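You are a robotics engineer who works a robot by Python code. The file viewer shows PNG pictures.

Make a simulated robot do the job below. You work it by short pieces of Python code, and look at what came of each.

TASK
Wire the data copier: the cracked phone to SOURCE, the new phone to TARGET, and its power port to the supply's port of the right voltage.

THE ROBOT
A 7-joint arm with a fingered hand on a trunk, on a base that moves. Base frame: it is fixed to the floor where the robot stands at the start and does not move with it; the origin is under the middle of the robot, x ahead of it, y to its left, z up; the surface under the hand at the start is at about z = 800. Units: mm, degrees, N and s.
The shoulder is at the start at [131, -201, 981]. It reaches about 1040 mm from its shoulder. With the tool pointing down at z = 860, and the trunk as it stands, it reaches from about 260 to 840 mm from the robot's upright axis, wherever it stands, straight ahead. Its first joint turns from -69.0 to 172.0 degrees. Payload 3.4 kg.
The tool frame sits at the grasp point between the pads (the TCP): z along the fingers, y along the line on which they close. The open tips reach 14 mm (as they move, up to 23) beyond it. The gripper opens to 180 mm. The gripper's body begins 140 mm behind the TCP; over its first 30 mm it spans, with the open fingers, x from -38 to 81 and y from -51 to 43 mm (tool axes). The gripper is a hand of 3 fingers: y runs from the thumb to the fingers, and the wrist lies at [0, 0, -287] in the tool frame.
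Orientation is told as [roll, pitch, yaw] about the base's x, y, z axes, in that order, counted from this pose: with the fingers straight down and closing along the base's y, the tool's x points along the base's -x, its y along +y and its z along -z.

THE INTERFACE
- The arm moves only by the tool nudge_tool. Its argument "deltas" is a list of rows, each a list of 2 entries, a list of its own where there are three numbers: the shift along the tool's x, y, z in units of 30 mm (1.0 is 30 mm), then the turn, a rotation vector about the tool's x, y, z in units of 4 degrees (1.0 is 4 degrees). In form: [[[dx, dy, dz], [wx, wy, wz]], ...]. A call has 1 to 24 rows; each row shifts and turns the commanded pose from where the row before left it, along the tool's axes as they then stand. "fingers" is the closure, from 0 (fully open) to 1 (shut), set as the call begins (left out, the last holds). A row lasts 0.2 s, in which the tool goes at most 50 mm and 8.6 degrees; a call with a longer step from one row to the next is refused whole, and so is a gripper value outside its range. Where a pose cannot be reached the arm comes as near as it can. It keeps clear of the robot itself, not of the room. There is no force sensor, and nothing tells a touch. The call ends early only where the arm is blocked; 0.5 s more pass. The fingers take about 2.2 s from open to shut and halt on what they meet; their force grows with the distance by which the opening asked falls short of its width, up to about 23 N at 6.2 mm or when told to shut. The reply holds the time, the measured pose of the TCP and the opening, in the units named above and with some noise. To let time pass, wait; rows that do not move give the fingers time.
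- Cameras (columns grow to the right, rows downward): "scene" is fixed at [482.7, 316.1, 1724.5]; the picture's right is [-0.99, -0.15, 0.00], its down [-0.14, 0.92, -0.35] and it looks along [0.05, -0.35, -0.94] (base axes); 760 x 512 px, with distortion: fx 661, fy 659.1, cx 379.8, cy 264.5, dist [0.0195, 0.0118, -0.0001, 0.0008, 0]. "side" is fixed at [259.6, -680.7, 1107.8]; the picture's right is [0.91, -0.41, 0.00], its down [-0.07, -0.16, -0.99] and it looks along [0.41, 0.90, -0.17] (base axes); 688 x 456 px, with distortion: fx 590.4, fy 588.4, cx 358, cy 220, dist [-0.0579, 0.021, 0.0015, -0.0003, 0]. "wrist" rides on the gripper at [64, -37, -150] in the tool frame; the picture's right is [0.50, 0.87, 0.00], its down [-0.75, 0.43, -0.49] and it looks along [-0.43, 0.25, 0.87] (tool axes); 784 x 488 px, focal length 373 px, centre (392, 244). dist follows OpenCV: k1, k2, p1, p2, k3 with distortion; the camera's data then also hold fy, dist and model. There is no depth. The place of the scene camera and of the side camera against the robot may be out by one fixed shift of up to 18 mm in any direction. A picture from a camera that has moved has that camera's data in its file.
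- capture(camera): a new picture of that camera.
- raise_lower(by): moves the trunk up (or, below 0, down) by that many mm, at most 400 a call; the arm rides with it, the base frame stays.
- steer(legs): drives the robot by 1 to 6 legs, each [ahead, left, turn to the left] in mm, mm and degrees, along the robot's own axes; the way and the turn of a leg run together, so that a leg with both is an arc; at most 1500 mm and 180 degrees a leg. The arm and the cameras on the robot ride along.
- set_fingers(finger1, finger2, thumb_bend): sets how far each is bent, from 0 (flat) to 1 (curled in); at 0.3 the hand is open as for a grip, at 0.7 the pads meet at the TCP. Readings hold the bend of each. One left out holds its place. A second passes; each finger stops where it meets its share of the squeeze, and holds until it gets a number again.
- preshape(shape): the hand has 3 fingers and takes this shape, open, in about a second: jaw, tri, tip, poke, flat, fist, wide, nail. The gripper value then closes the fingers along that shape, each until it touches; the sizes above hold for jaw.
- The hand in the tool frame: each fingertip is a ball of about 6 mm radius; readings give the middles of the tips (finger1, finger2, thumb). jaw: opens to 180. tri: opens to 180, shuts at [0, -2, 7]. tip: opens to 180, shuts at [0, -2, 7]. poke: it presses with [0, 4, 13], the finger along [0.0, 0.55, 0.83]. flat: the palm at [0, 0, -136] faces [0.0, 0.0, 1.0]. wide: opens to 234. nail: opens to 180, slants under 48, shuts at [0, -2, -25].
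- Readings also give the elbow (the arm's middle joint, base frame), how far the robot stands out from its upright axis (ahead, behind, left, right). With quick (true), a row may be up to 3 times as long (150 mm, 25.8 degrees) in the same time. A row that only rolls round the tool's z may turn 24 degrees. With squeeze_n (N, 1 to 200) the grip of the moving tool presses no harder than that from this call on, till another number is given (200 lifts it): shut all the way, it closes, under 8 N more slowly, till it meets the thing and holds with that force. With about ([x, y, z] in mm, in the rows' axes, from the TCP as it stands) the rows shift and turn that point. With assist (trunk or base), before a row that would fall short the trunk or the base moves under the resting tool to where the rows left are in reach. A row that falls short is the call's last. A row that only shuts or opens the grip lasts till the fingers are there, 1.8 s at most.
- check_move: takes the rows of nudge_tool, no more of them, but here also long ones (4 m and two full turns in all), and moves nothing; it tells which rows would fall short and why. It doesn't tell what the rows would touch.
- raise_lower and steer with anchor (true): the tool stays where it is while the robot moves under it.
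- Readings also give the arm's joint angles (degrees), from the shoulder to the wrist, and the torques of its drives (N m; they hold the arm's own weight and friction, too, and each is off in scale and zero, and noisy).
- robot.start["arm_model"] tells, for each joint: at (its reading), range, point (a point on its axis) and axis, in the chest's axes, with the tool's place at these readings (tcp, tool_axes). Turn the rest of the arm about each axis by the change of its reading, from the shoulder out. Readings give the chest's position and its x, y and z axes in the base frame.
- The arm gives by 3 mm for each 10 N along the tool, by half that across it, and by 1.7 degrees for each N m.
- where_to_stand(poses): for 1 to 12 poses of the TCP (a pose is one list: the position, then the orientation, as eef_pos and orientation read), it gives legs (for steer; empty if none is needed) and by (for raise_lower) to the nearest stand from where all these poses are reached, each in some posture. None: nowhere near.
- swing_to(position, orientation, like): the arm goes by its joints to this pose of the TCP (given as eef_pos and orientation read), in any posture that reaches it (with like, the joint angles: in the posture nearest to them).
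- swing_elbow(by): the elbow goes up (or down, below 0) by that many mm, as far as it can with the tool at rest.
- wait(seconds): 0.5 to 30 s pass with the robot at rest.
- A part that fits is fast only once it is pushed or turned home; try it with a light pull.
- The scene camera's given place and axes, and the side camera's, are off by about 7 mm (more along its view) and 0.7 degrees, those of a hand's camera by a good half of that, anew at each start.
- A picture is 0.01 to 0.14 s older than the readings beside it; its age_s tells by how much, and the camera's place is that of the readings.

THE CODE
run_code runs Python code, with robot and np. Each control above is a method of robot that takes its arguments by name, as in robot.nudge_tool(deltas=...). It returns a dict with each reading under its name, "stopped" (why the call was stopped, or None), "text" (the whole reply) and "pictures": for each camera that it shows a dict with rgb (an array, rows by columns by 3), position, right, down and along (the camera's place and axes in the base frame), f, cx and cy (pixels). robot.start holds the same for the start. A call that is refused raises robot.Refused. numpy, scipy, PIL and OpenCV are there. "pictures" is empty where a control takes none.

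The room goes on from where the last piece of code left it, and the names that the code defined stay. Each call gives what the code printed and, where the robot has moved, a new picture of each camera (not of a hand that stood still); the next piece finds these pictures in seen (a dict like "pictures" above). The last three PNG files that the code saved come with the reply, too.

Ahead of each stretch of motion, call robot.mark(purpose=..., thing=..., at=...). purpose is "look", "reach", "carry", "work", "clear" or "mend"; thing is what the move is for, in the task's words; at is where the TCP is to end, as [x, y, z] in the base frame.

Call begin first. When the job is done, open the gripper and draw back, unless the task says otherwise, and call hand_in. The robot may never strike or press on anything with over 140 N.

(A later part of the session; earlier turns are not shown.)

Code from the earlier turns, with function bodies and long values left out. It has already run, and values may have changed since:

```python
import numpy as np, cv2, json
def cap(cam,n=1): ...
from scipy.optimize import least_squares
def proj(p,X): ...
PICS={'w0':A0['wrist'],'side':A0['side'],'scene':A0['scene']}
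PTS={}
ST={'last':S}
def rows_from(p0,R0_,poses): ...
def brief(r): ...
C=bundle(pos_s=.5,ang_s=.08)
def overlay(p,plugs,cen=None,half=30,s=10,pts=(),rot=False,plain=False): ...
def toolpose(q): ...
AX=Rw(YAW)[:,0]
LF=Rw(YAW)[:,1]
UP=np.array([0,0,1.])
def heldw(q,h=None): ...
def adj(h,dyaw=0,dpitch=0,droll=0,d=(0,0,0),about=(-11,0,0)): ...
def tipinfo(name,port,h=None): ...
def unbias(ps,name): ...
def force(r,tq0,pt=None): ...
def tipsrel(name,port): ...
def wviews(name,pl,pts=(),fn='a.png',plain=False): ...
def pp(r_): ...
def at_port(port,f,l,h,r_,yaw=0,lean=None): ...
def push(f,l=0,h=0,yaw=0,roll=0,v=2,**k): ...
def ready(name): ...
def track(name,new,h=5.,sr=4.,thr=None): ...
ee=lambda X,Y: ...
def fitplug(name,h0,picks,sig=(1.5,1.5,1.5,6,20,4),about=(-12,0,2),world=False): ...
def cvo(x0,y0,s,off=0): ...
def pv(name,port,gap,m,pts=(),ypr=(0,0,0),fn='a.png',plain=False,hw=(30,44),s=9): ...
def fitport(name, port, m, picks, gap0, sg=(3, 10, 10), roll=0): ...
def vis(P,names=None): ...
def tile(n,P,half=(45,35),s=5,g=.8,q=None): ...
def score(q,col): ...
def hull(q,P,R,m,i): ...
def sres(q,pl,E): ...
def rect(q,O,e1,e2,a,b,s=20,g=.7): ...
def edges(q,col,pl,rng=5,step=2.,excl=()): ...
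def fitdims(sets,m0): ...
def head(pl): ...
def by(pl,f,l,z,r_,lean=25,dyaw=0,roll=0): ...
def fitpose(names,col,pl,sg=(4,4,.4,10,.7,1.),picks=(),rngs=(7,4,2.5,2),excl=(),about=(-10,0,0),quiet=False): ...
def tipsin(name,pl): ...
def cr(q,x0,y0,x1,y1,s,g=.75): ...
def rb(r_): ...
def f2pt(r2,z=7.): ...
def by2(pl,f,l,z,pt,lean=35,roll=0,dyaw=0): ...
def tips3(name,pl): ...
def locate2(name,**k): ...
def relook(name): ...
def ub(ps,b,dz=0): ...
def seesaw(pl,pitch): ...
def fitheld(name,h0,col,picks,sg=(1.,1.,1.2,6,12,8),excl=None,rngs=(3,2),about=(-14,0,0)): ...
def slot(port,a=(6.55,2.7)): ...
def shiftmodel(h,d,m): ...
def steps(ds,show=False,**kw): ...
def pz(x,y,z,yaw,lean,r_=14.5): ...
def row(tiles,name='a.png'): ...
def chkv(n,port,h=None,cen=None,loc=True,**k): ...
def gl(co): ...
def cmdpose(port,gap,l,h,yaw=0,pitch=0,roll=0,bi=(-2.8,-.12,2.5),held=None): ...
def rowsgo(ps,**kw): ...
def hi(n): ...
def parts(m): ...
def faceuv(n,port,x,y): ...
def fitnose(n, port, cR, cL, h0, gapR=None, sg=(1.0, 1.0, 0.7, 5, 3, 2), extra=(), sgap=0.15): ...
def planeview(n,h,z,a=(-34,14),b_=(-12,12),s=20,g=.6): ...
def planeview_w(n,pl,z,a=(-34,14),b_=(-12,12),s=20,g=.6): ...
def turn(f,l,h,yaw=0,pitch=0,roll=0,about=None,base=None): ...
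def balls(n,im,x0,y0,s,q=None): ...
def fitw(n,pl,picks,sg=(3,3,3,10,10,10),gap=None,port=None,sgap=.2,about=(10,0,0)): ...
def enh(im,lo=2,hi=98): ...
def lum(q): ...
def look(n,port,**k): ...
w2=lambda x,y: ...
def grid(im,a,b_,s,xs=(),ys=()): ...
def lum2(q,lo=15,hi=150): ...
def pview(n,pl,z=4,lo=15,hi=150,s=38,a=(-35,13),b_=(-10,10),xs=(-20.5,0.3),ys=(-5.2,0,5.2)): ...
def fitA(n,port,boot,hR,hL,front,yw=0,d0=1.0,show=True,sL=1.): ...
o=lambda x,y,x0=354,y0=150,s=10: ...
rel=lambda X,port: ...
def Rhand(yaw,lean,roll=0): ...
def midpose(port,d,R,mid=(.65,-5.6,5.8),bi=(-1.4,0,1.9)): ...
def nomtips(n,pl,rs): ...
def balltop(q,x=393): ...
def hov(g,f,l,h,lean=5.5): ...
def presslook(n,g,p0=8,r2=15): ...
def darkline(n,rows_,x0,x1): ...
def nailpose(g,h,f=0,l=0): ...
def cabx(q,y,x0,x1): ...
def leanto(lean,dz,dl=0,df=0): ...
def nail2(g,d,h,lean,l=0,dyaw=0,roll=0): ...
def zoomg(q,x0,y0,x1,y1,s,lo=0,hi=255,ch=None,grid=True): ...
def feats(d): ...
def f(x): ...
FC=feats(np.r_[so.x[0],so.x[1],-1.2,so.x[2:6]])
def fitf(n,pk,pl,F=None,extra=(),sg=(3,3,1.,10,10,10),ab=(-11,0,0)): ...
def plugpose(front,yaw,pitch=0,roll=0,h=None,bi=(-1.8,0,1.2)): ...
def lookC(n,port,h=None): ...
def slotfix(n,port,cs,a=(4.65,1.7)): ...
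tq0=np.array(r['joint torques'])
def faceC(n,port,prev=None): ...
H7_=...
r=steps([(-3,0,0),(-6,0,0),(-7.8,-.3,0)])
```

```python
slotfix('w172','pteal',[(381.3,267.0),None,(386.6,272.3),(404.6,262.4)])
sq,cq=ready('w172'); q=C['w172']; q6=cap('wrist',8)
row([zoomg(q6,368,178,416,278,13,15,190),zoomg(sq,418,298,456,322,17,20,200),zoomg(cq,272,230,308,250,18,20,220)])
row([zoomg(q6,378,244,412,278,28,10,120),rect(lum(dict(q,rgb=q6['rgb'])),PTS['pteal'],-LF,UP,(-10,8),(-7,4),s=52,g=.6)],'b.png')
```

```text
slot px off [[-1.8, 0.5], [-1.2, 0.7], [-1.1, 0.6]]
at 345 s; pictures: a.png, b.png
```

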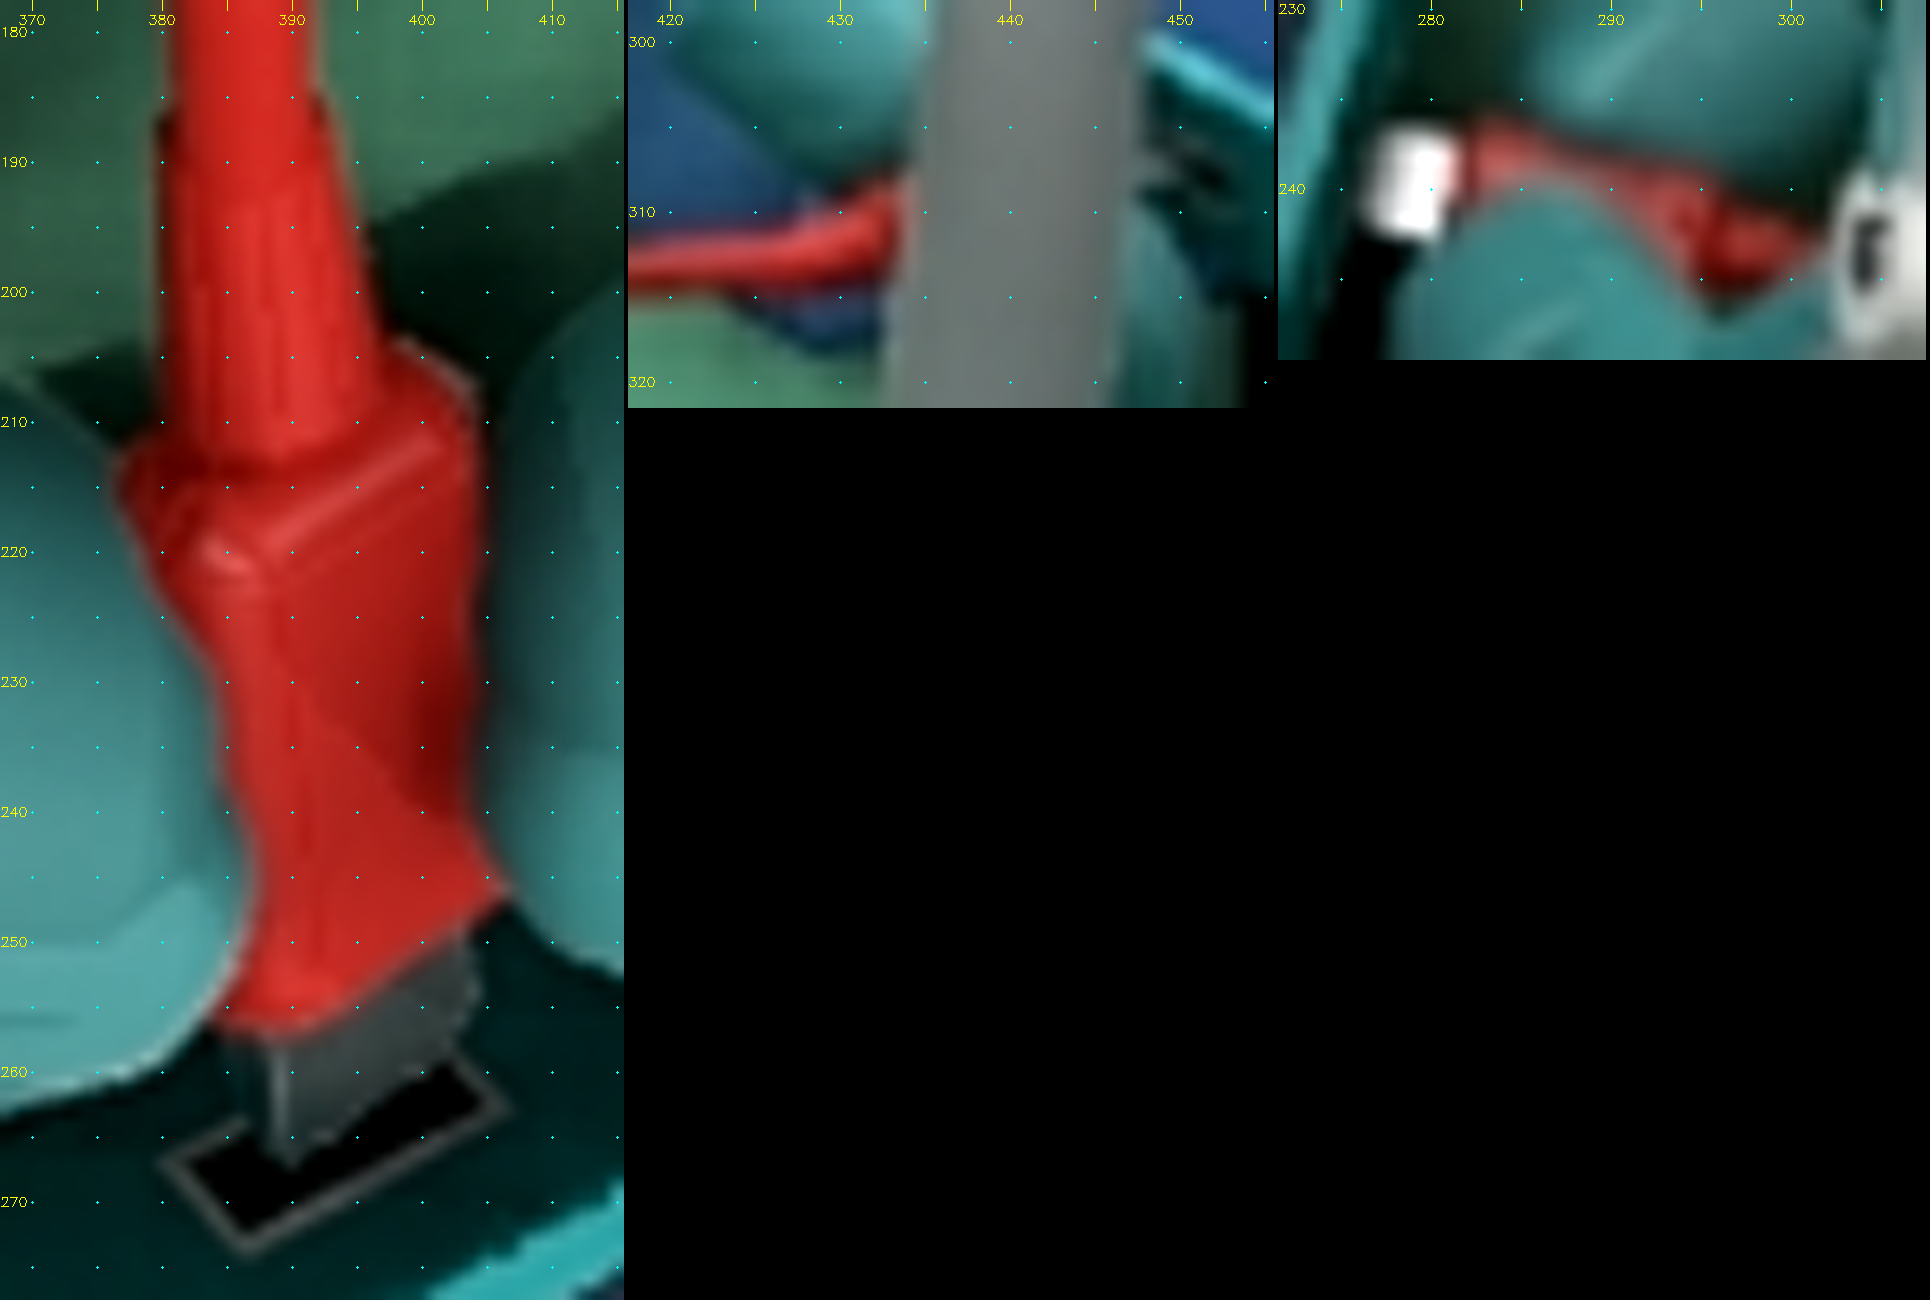

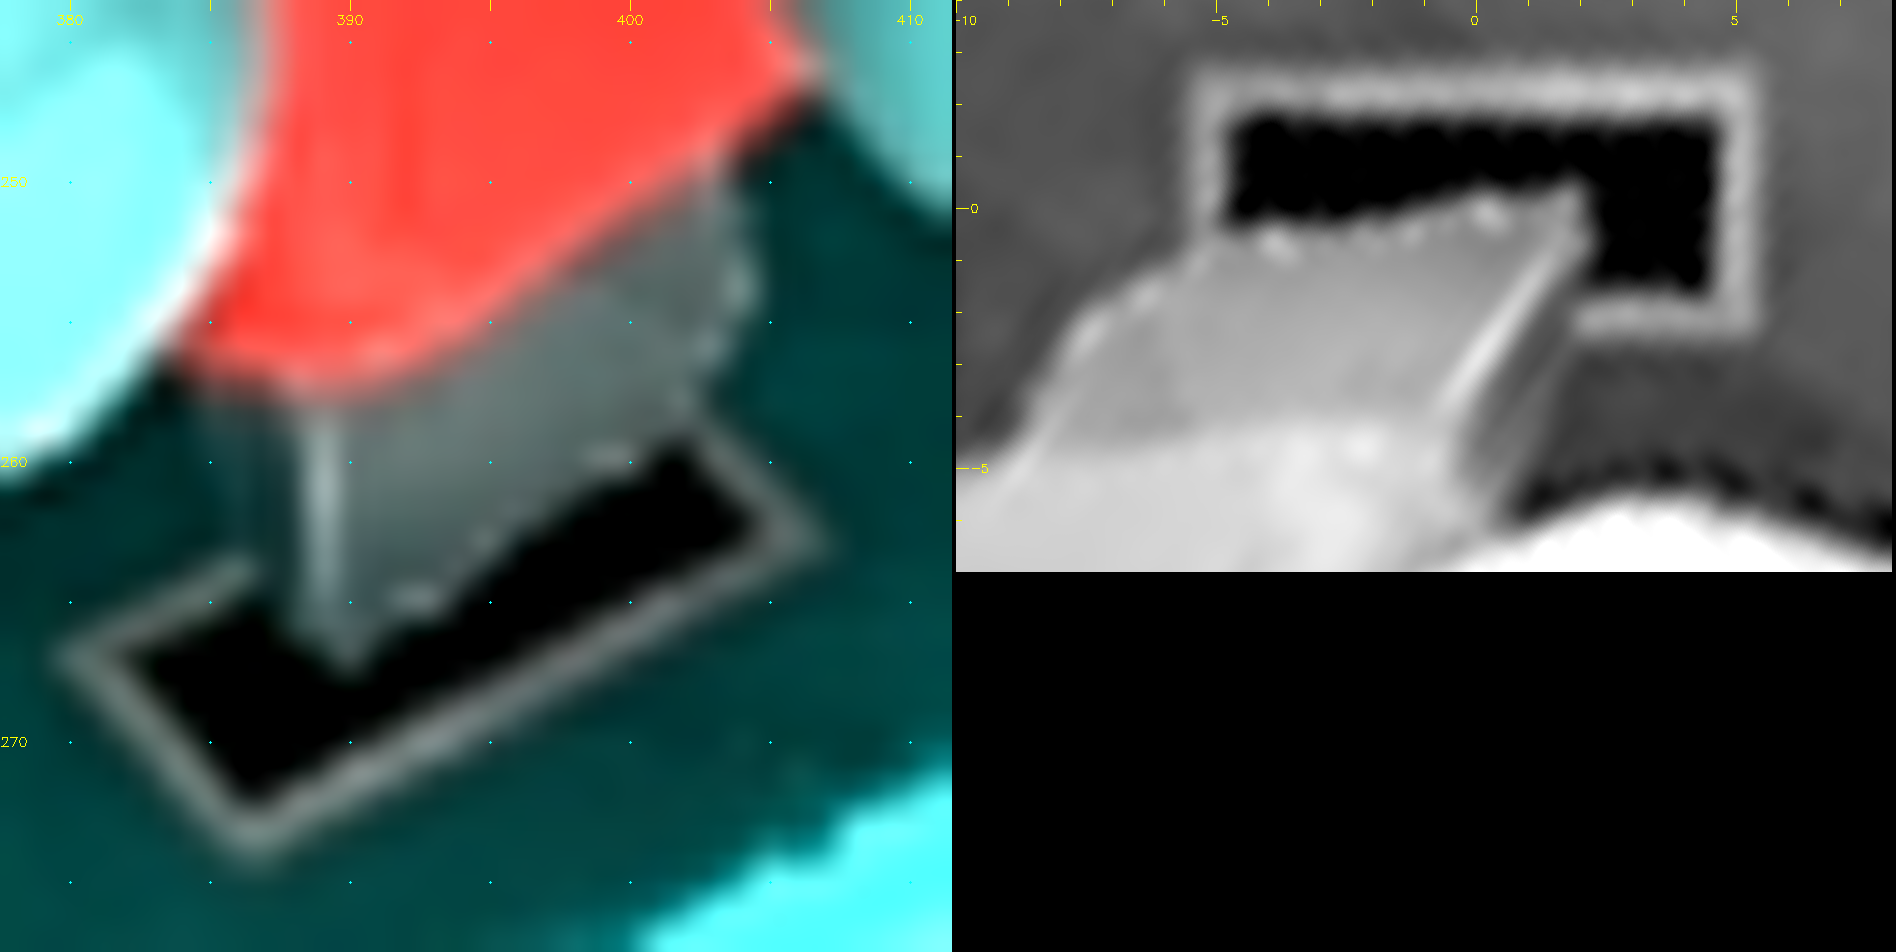

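```python
pk={'rR':(389.0,222.8),'fR':(392.0,256.6),'sR':(390.0,267.4),'sL':(402.2,258.2)}
def linefit(n,pk,pl,lines,extra,sg=(3,3,1.,10,10,20),ab=(-11,0,0),F=None):
    F=F or FC; ab=np.array(ab,float); q=C[n]
    def f(x):
        P,R,_=adj(pl,x[3],x[4],x[5],x[:3],about=ab); r=[]
        for k,uv in pk.items(): r+=list((proj(q,P+R@np.array(F[k]))[0]-uv)/.4)
        for (a,b),uvs in lines:
            A_,B_=proj(q,[P+R@np.array(F.get(a,a),float),P+R@np.array(F.get(b,b),float)]); t=(B_-A_)/np.linalg.norm(B_-A_)
            for uv in uvs: d=np.array(uv)-A_; r.append((t[0]*d[1]-t[1]*d[0])/.3)
        for cam,pt,uv,s in extra: r+=list((proj(cam,P+R@np.array(pt,float))[0]-uv)/s)
        return np.r_[r,x/np.array(sg)]
    so=least_squares(f,np.zeros(6),loss='soft_l1'); x=so.x; p2=adj(pl,x[3],x[4],x[5],x[:3],about=ab)
    print('dx',x,'sd',np.sqrt(np.diag(np.linalg.inv(so.jac.T@so.jac))),'res',so.fun[:-6].round(1))
    P,R=toolpose(q); T=P+PICS[n]['tips'][[0,2]]@R.T; print('tips in plug',((T-p2[0])@p2[1]).round(1).tolist())
    return (R.T@(p2[0]-P),R.T@p2[1],p2[2])
lines=[(('fR','fL'),[(395,254.7),(404.5,248.0)]),(('rR','rL'),[(392,220.5),(401,214.5)]),(('rR','fR'),[(390.2,232),(391.7,250)])]
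H8_=linefit('w172',pk,heldw(q),lines,[(q,(-29.2,0,0),(386.3,187.0),.6),(sq,(-29.2,0,0),(426.5,312.6),.5),(cq,(4.3,0,1.2),(278.7,239.8),.4),(cq,(-25,0,1),(298.3,243.1),.5)]); tipinfo('w172','pteal',H8_)
pl=heldw(q,H8_); pts=slot('pteal',(4.65,1.7))
row([overlay(q,[pl],cen=(392,228),half=(24,50),s=11,pts=pts),overlay(sq,[pl],cen=(438,310),half=(20,12),s=17,pts=pts),overlay(cq,[pl],cen=(290,240),half=(18,10),s=18,pts=pts)])
```

```text
dx [-0.43  0.74 -0.35 -3.51 -1.61 -6.22] sd [0.45 0.25 0.4  0.47 0.53 1.42] res [-0.5 -0.3  2.2 -2.5 -0.6  0.8  0.4  1.4  1.6  1.3 -0.5 -1.2 -0.8  1.6 -0.1  2.  -1.   1.3  0.3 -0.9  1.4  1.5]
tips in plug [[-9.3, 5.6, 10.2], [-9.1, -9.1, -0.6]]
tip: gap 1.81 left 0.49 up 0.76 ypr [ 2.2  -6.02 -6.77]
at 345 s; pictures: a.png
```

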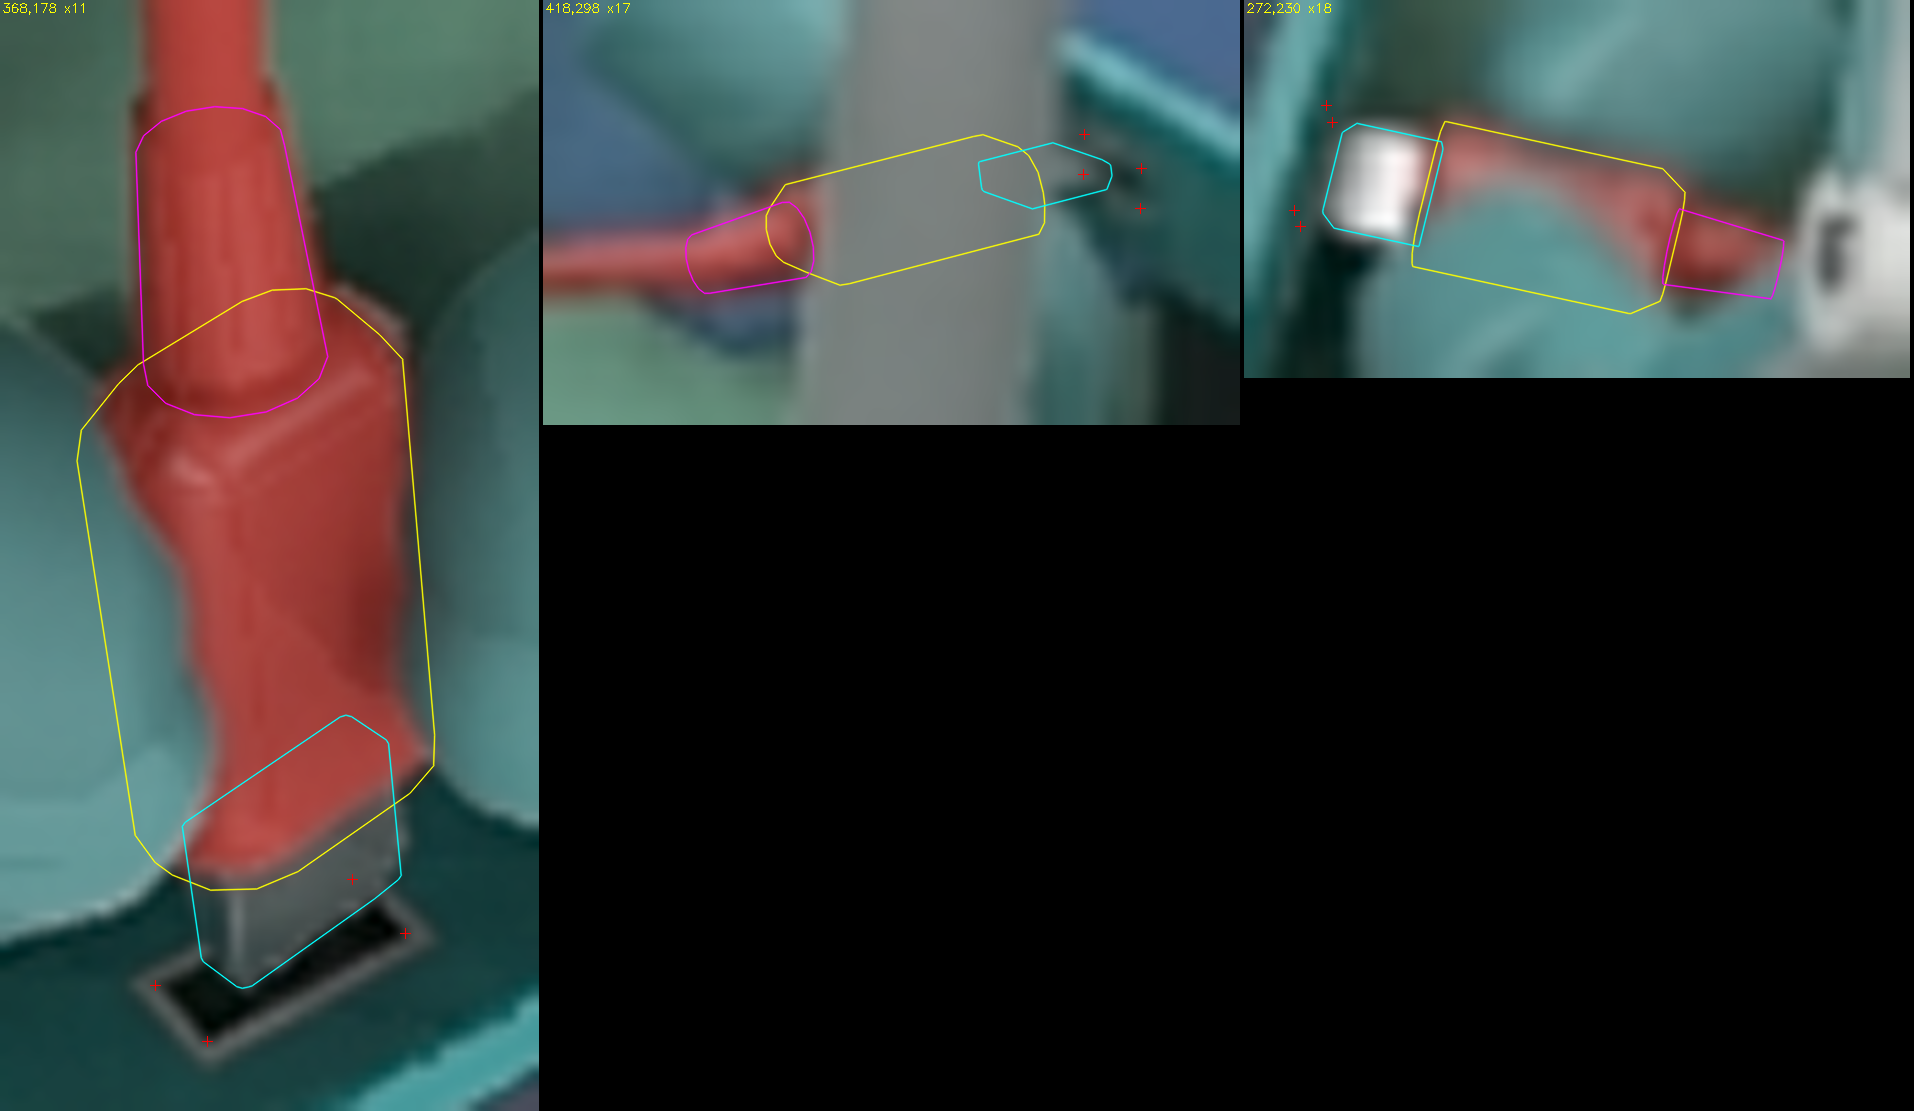

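```python
HELD=H8_
for i in range(2):
    r=robot.set_fingers(finger2=0.0); ST['last']=r; print(r['fingertips'])
tg=turn(-0.3,-0.5,-0.6,yaw=-3.8,pitch=4.0,roll=7.5)
f2=tg[0]+tg[1]@np.array(r['fingertips'][1]); print('f2',f2,'thumb joint',tg[0]+tg[1]@np.array([0,-46,-35.]))
rr=robot.check_move(deltas=rows_from(*ST['cmd'],[tg,(tg[0]+AX*12,tg[1])])); print(rr['text'])
assert 'every row is in reach' in rr['text'] and f2[2]>855
robot.mark(purpose='mend',thing='red cable small plug',at=[round(float(v)) for v in tg[0]])
r=rowsgo([turn(-0.7,-0.25,-0.3,yaw=-1.9,pitch=2.0,roll=3.7),tg]); brief(r); tq0=np.array(r['joint torques'])
def viewC(n,port,y0=178):
    locate2(n); q=C[n]; sq,cq=ready(n); tipinfo(n,port)
    u=proj(sq,PTS[port])[0].astype(int); v=proj(cq,PTS[port])[0].astype(int)
    row([zoomg(q,368,y0,416,y0+100,13,15,190),zoomg(sq,u[0]-33,u[1]-10,u[0]+5,u[1]+14,17,20,200),zoomg(cq,v[0]-3,v[1]-8,v[0]+33,v[1]+12,18,20,220)])
    w=proj(q,PTS[port])[0].astype(int)
    row([zoomg(q,w[0]-17,w[1]-21,w[0]+17,w[1]+13,28,10,120),rect(lum(q),PTS[port],-LF,UP,(-10,8),(-7,4),s=52,g=.6)],'b.png')
viewC('w173','pteal')
```

```text
[[11.2, 5.9, -25.6], [-111.2, 64.5, -10.4], [0.3, -8.7, -27.1]]
[[11.2, 5.9, -25.6], [-116.2, 67.6, -13.3], [0.3, -8.7, -27.1]]
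f2 [808.63 -65.46 854.74] thumb joint [648.61 -58.8  819.71]
every row is in reach
fingertips at the last pose, as now bent (base frame): [[685.0, -22.0, 850.0], [820.0, -67.0, 854.0], [684.0, -38.0, 839.0]]
Traceback (most recent call last):
  File "code300", line 7, in <module>
    assert 'every row is in reach' in rr['text'] and f2[2]>855
           ^^^^^^^^^^^^^^^^^^^^^^^^^^^^^^^^^^^^^^^^^^^^^^^^^^^
AssertionError
at 347 s; pictures: scene, wrist, side
```

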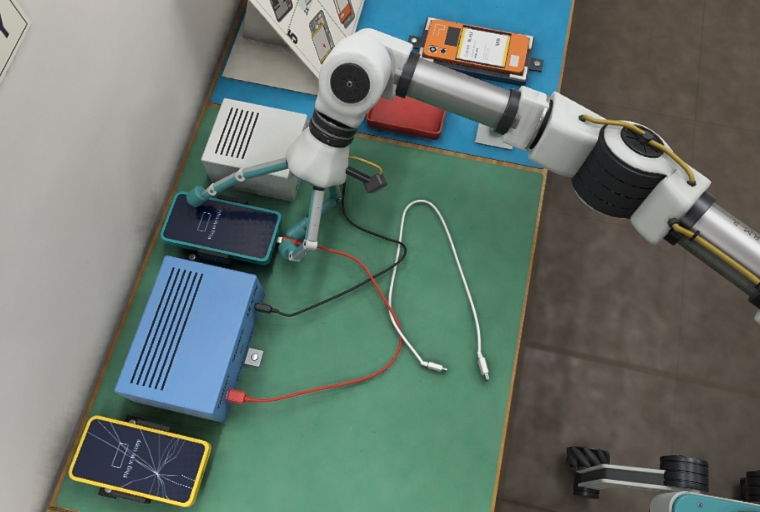

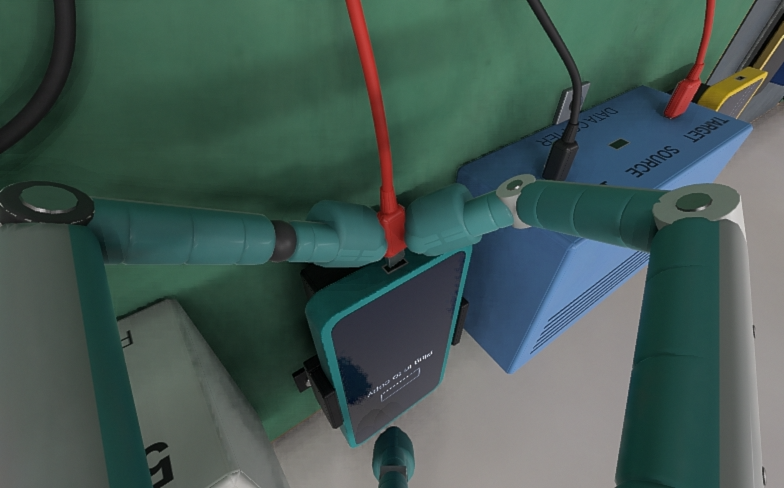

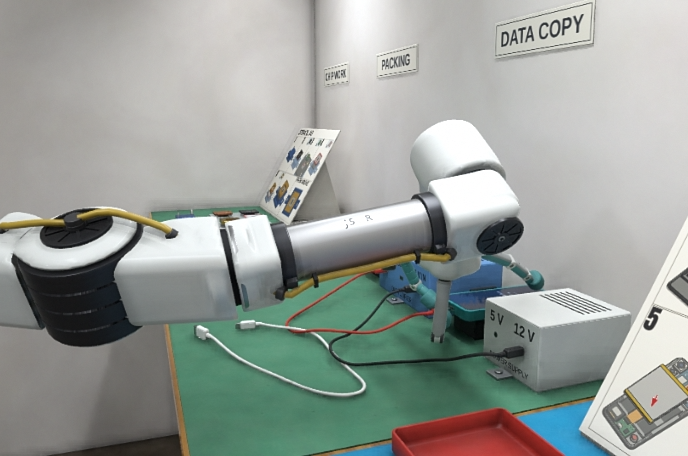

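```python
tg=turn(-0.3,-0.7,-0.6,yaw=-4.0,pitch=3.2,roll=8)
print('f2',tg[0]+tg[1]@np.array(r['fingertips'][1]))
robot.mark(purpose='mend',thing='red cable small plug',at=[round(float(v)) for v in tg[0]])
r=rowsgo([turn(-0.7,-0.35,-0.3,yaw=-2,pitch=1.6,roll=4),tg]); brief(r); tq0=np.array(r['joint torques'])
def viewC(n,port,y0=178):
    locate2(n); q=C[n]; sq,cq=ready(n); tipinfo(n,port)
    u=proj(sq,PTS[port])[0].astype(int); v=proj(cq,PTS[port])[0].astype(int)
    row([zoomg(q,368,y0,416,y0+100,13,15,190),zoomg(sq,u[0]-33,u[1]-10,u[0]+5,u[1]+14,17,20,200),zoomg(cq,v[0]-3,v[1]-8,v[0]+33,v[1]+12,18,20,220)])
    w=proj(q,PTS[port])[0].astype(int)
    row([zoomg(q,w[0]-17,w[1]-21,w[0]+17,w[1]+13,28,10,120),rect(lum(q),PTS[port],-LF,UP,(-10,8),(-7,4),s=52,g=.6)],'b.png')
viewC('w173','pteal')
```

```text
f2 [808.24 -66.24 856.25]
{'stopped': None, 'clock': 348.7, 'eef_pos': [686.9, -16.7, 825.7], 'orientation': [43.8, 12.1, -40.3], 'bend': [0.72, 0.03, 0.48], 'fingertips': [[11.2, 5.9, -25.6], [-116.2, 67.6, -13.3], [0.3, -8.7, -27.1]], 'joint angles': [104.6, 40.8, -61.4, 33.2, -70.3, 83.3, 124.9], 'joint torques': [26.02, 2.32, 6.1, 2.79, 1.0, -0.16, -0.03], 'elbow': [239.8, -145.6, 953.4]}
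w173 [('cV', 0.97, [-2.6, -0.1]), ('c12', 0.94, [-2.7, -0.3]), ('cCE', 0.89, [-2.9, -0.1])]
cost 3.6 n 3
w173 tool [685.78 -16.12 826.15] minus cmd [-1.09 -0.45  0.9 ] [ 0.21  0.07 -0.11]
tip: gap 0.87 left -1.37 up 0.57 ypr [-2.98 -3.19  1.56]
at 349 s; pictures: scene, wrist, side, a.png, b.png
```

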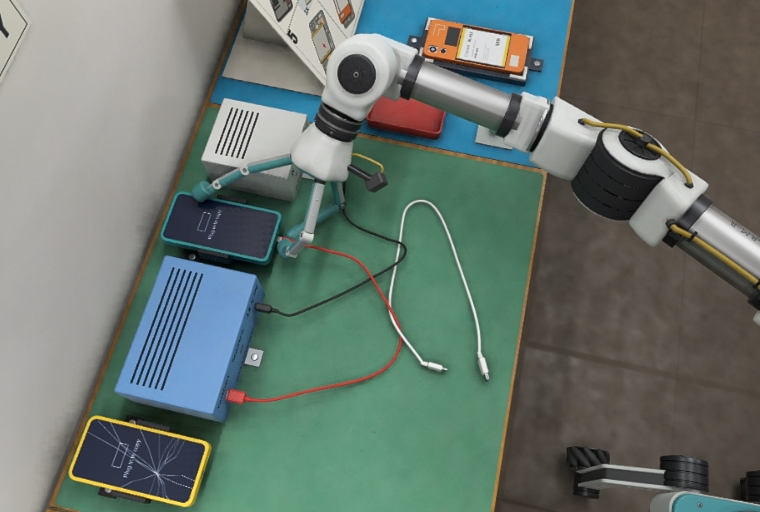

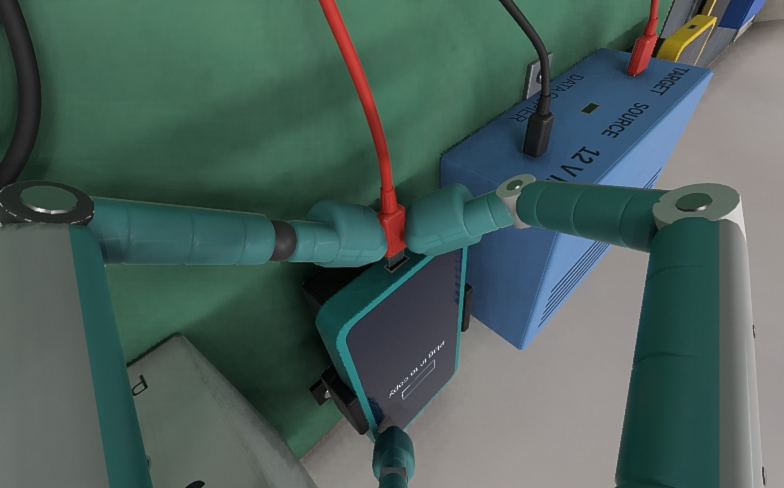

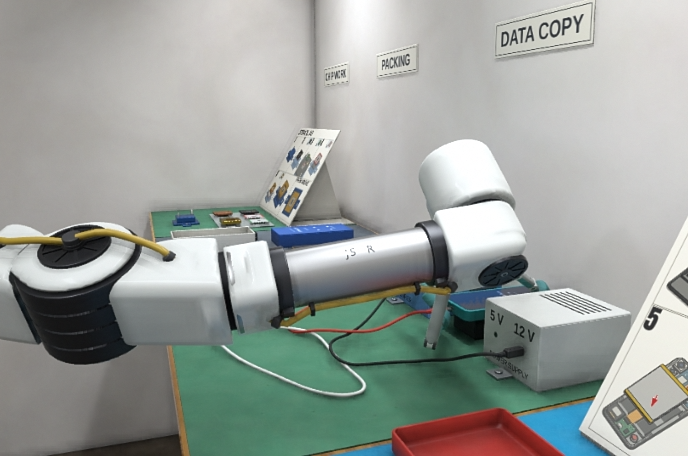

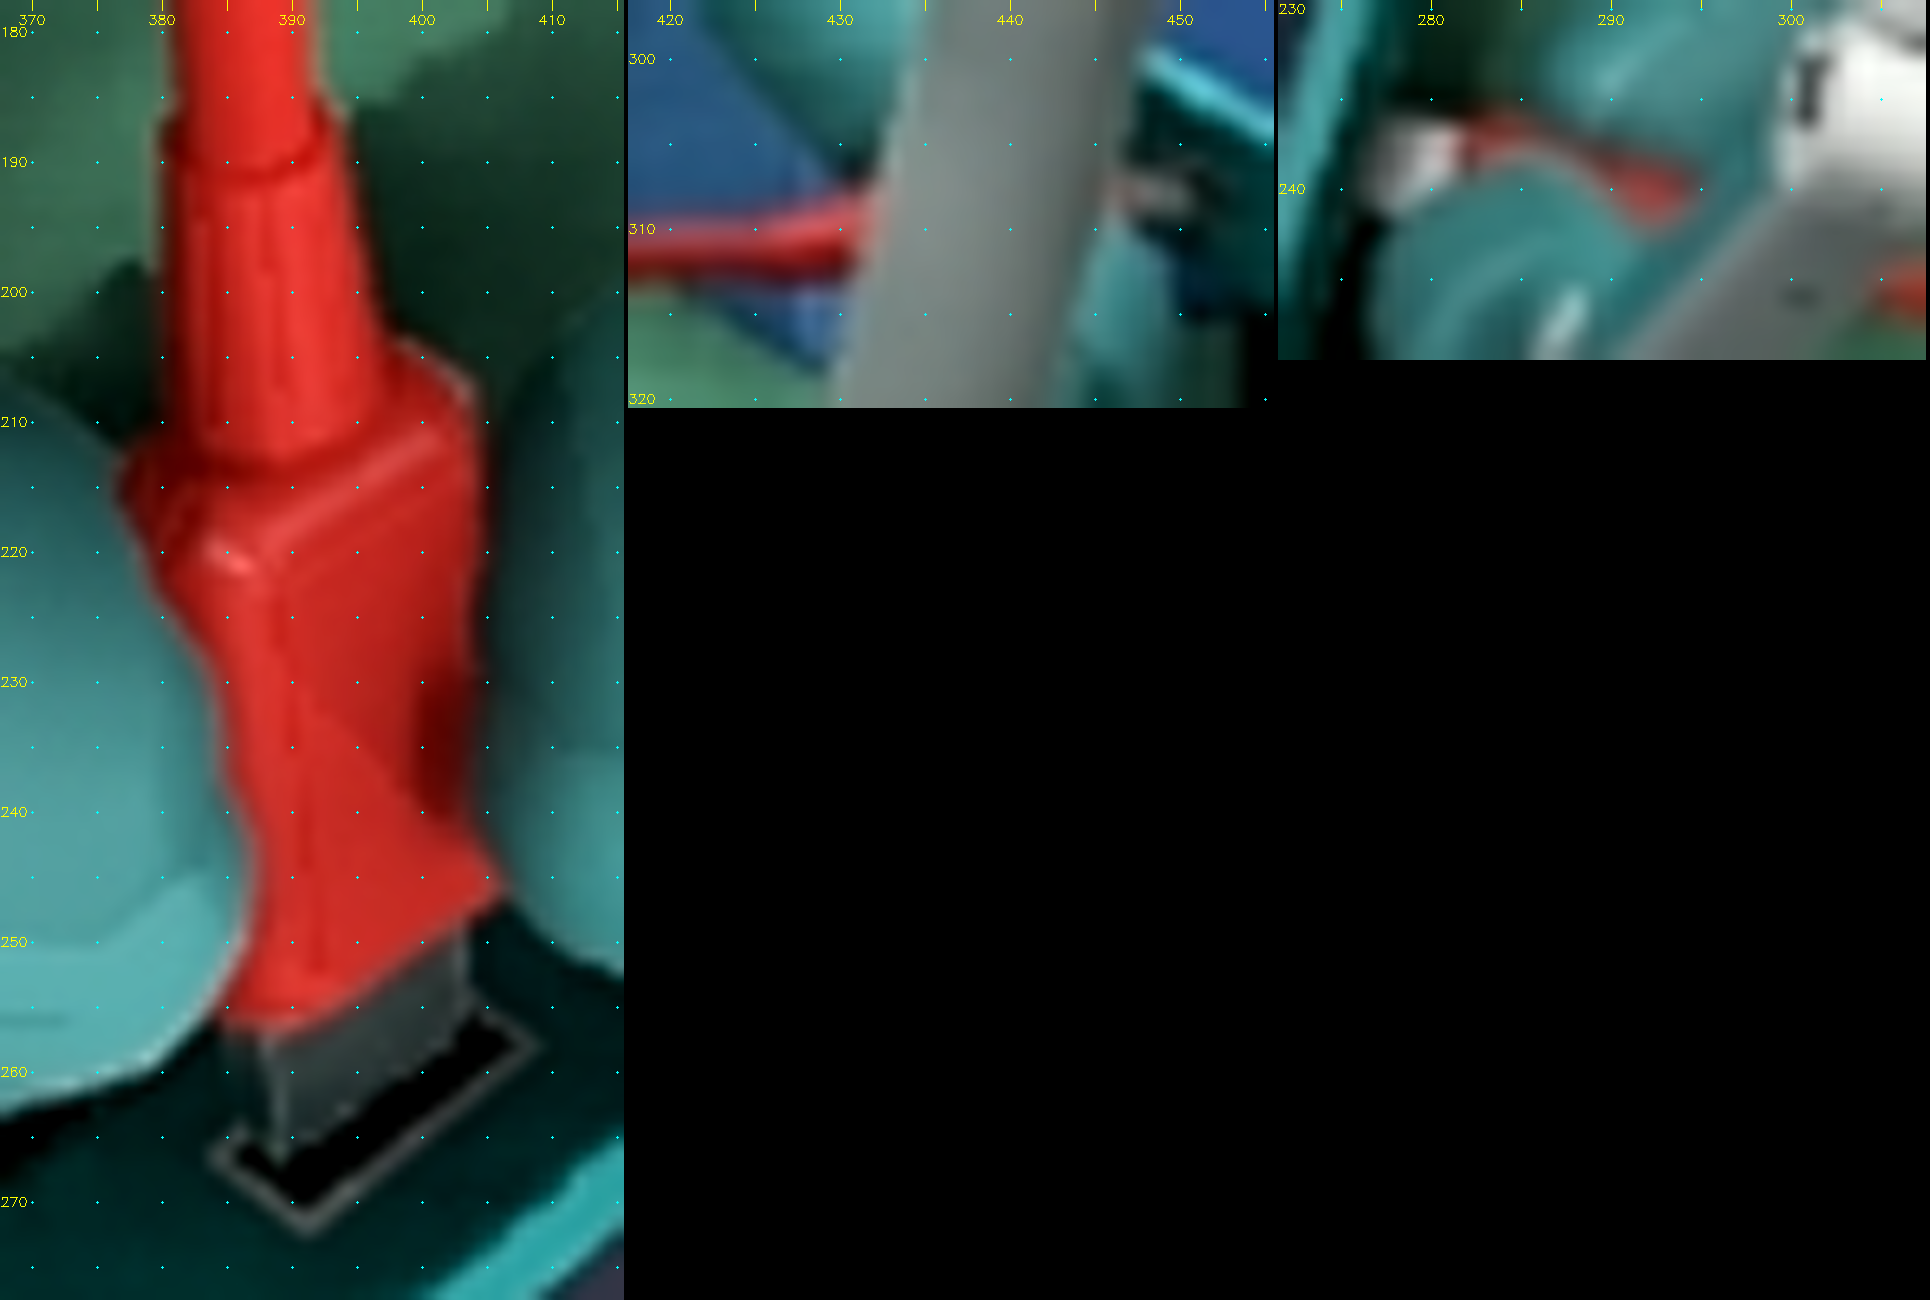

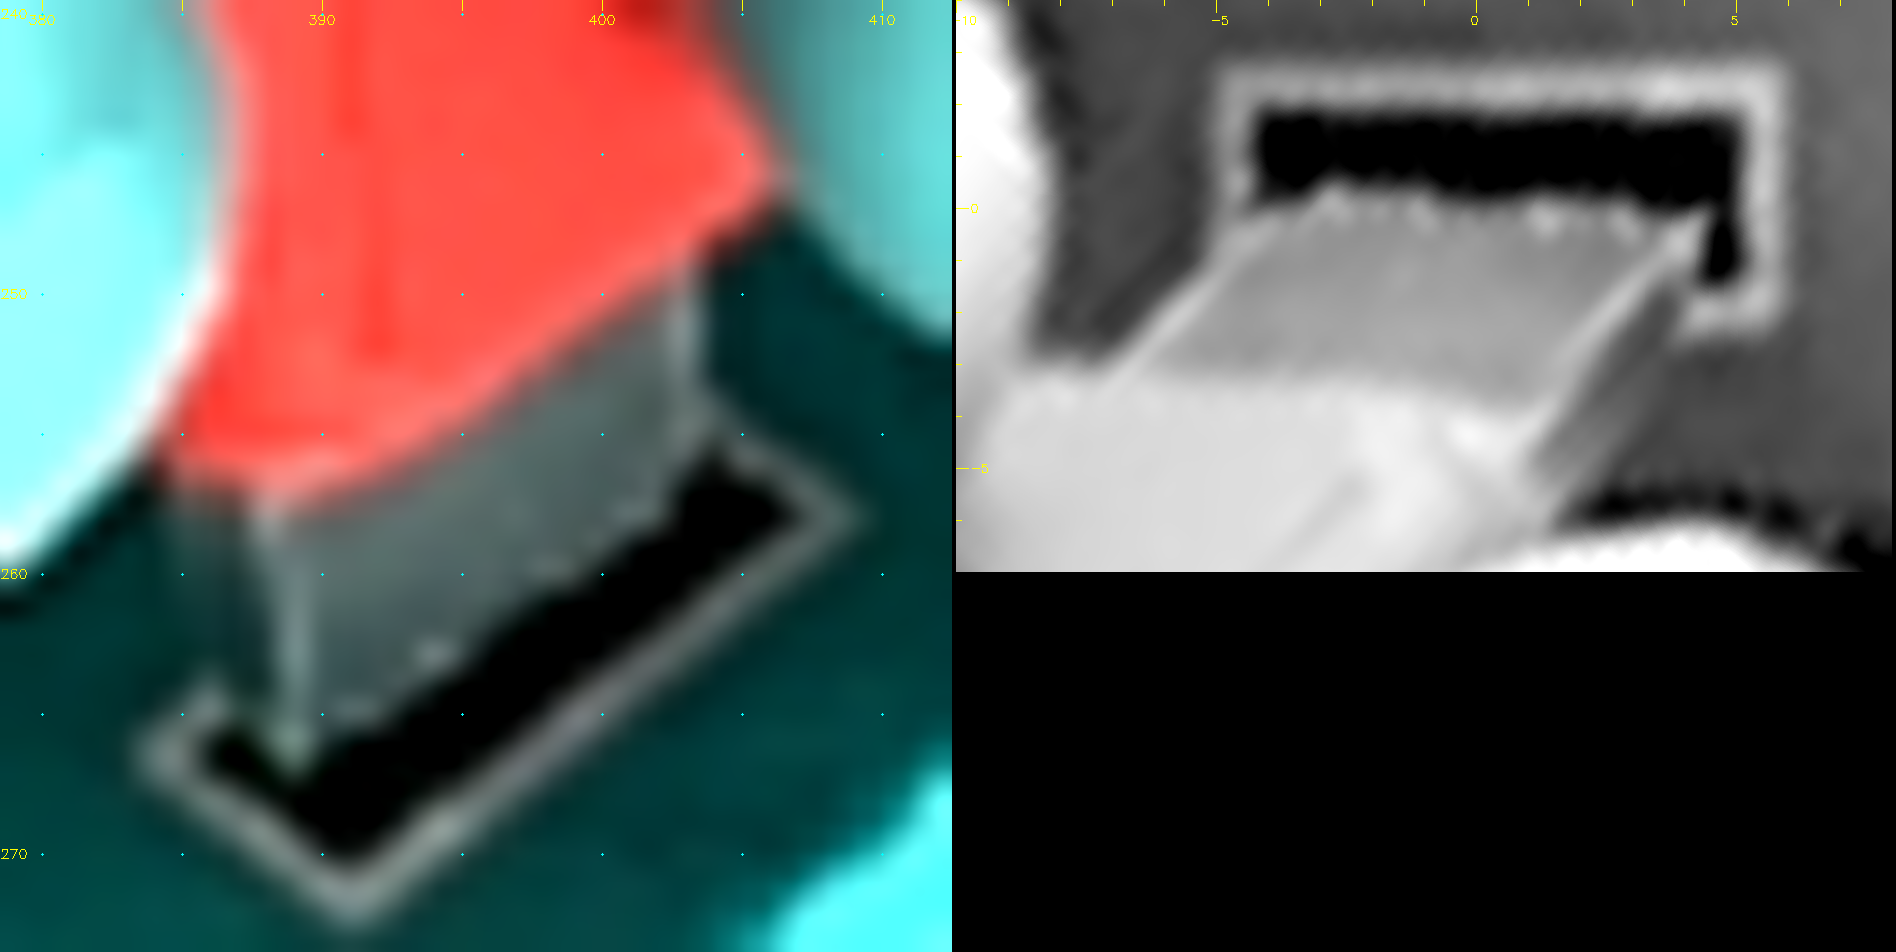

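```python
robot.mark(purpose='work',thing='red cable small plug into the new phone',at=[696,-17,826])
r=steps([(0.4,0.7,-.2),(1.5,0.8,-.3)]); brief(r); print('F',force(r,tq0))
viewC('w174','pteal')
```

```text
{'stopped': None, 'clock': 349.5, 'eef_pos': [686.2, -15.8, 825.3], 'orientation': [43.7, 12.2, -40.4], 'bend': [0.72, 0.03, 0.48], 'fingertips': [[11.2, 5.9, -25.6], [-116.2, 67.6, -13.3], [0.3, -8.7, -27.1]], 'joint angles': [104.5, 40.7, -61.4, 33.3, -70.3, 83.2, 125.0], 'joint torques': [26.92, 1.42, 5.8, 2.4, 0.95, -0.07, -0.09], 'elbow': [239.8, -145.6, 953.4]}
F [-0.23 -0.02 -0.15]
w174 [('psrc', 0.96, [-3.4, 0.7]), ('cV', 0.97, [-1.9, 0.6]), ('c12', 0.94, [-1.8, 0.5]), ('cCE', 0.89, [-1.9, 0.6])]
cost 10.3 n 4
w174 tool [685.34 -15.3  825.65] minus cmd [-3.08 -0.34  0.7 ] [ 0.22  0.29 -0.08]
tip: gap 1.31 left -0.58 up 0.05 ypr [-2.95 -2.97  1.54]
at 350 s; pictures: scene, wrist, side, a.png, b.png
```

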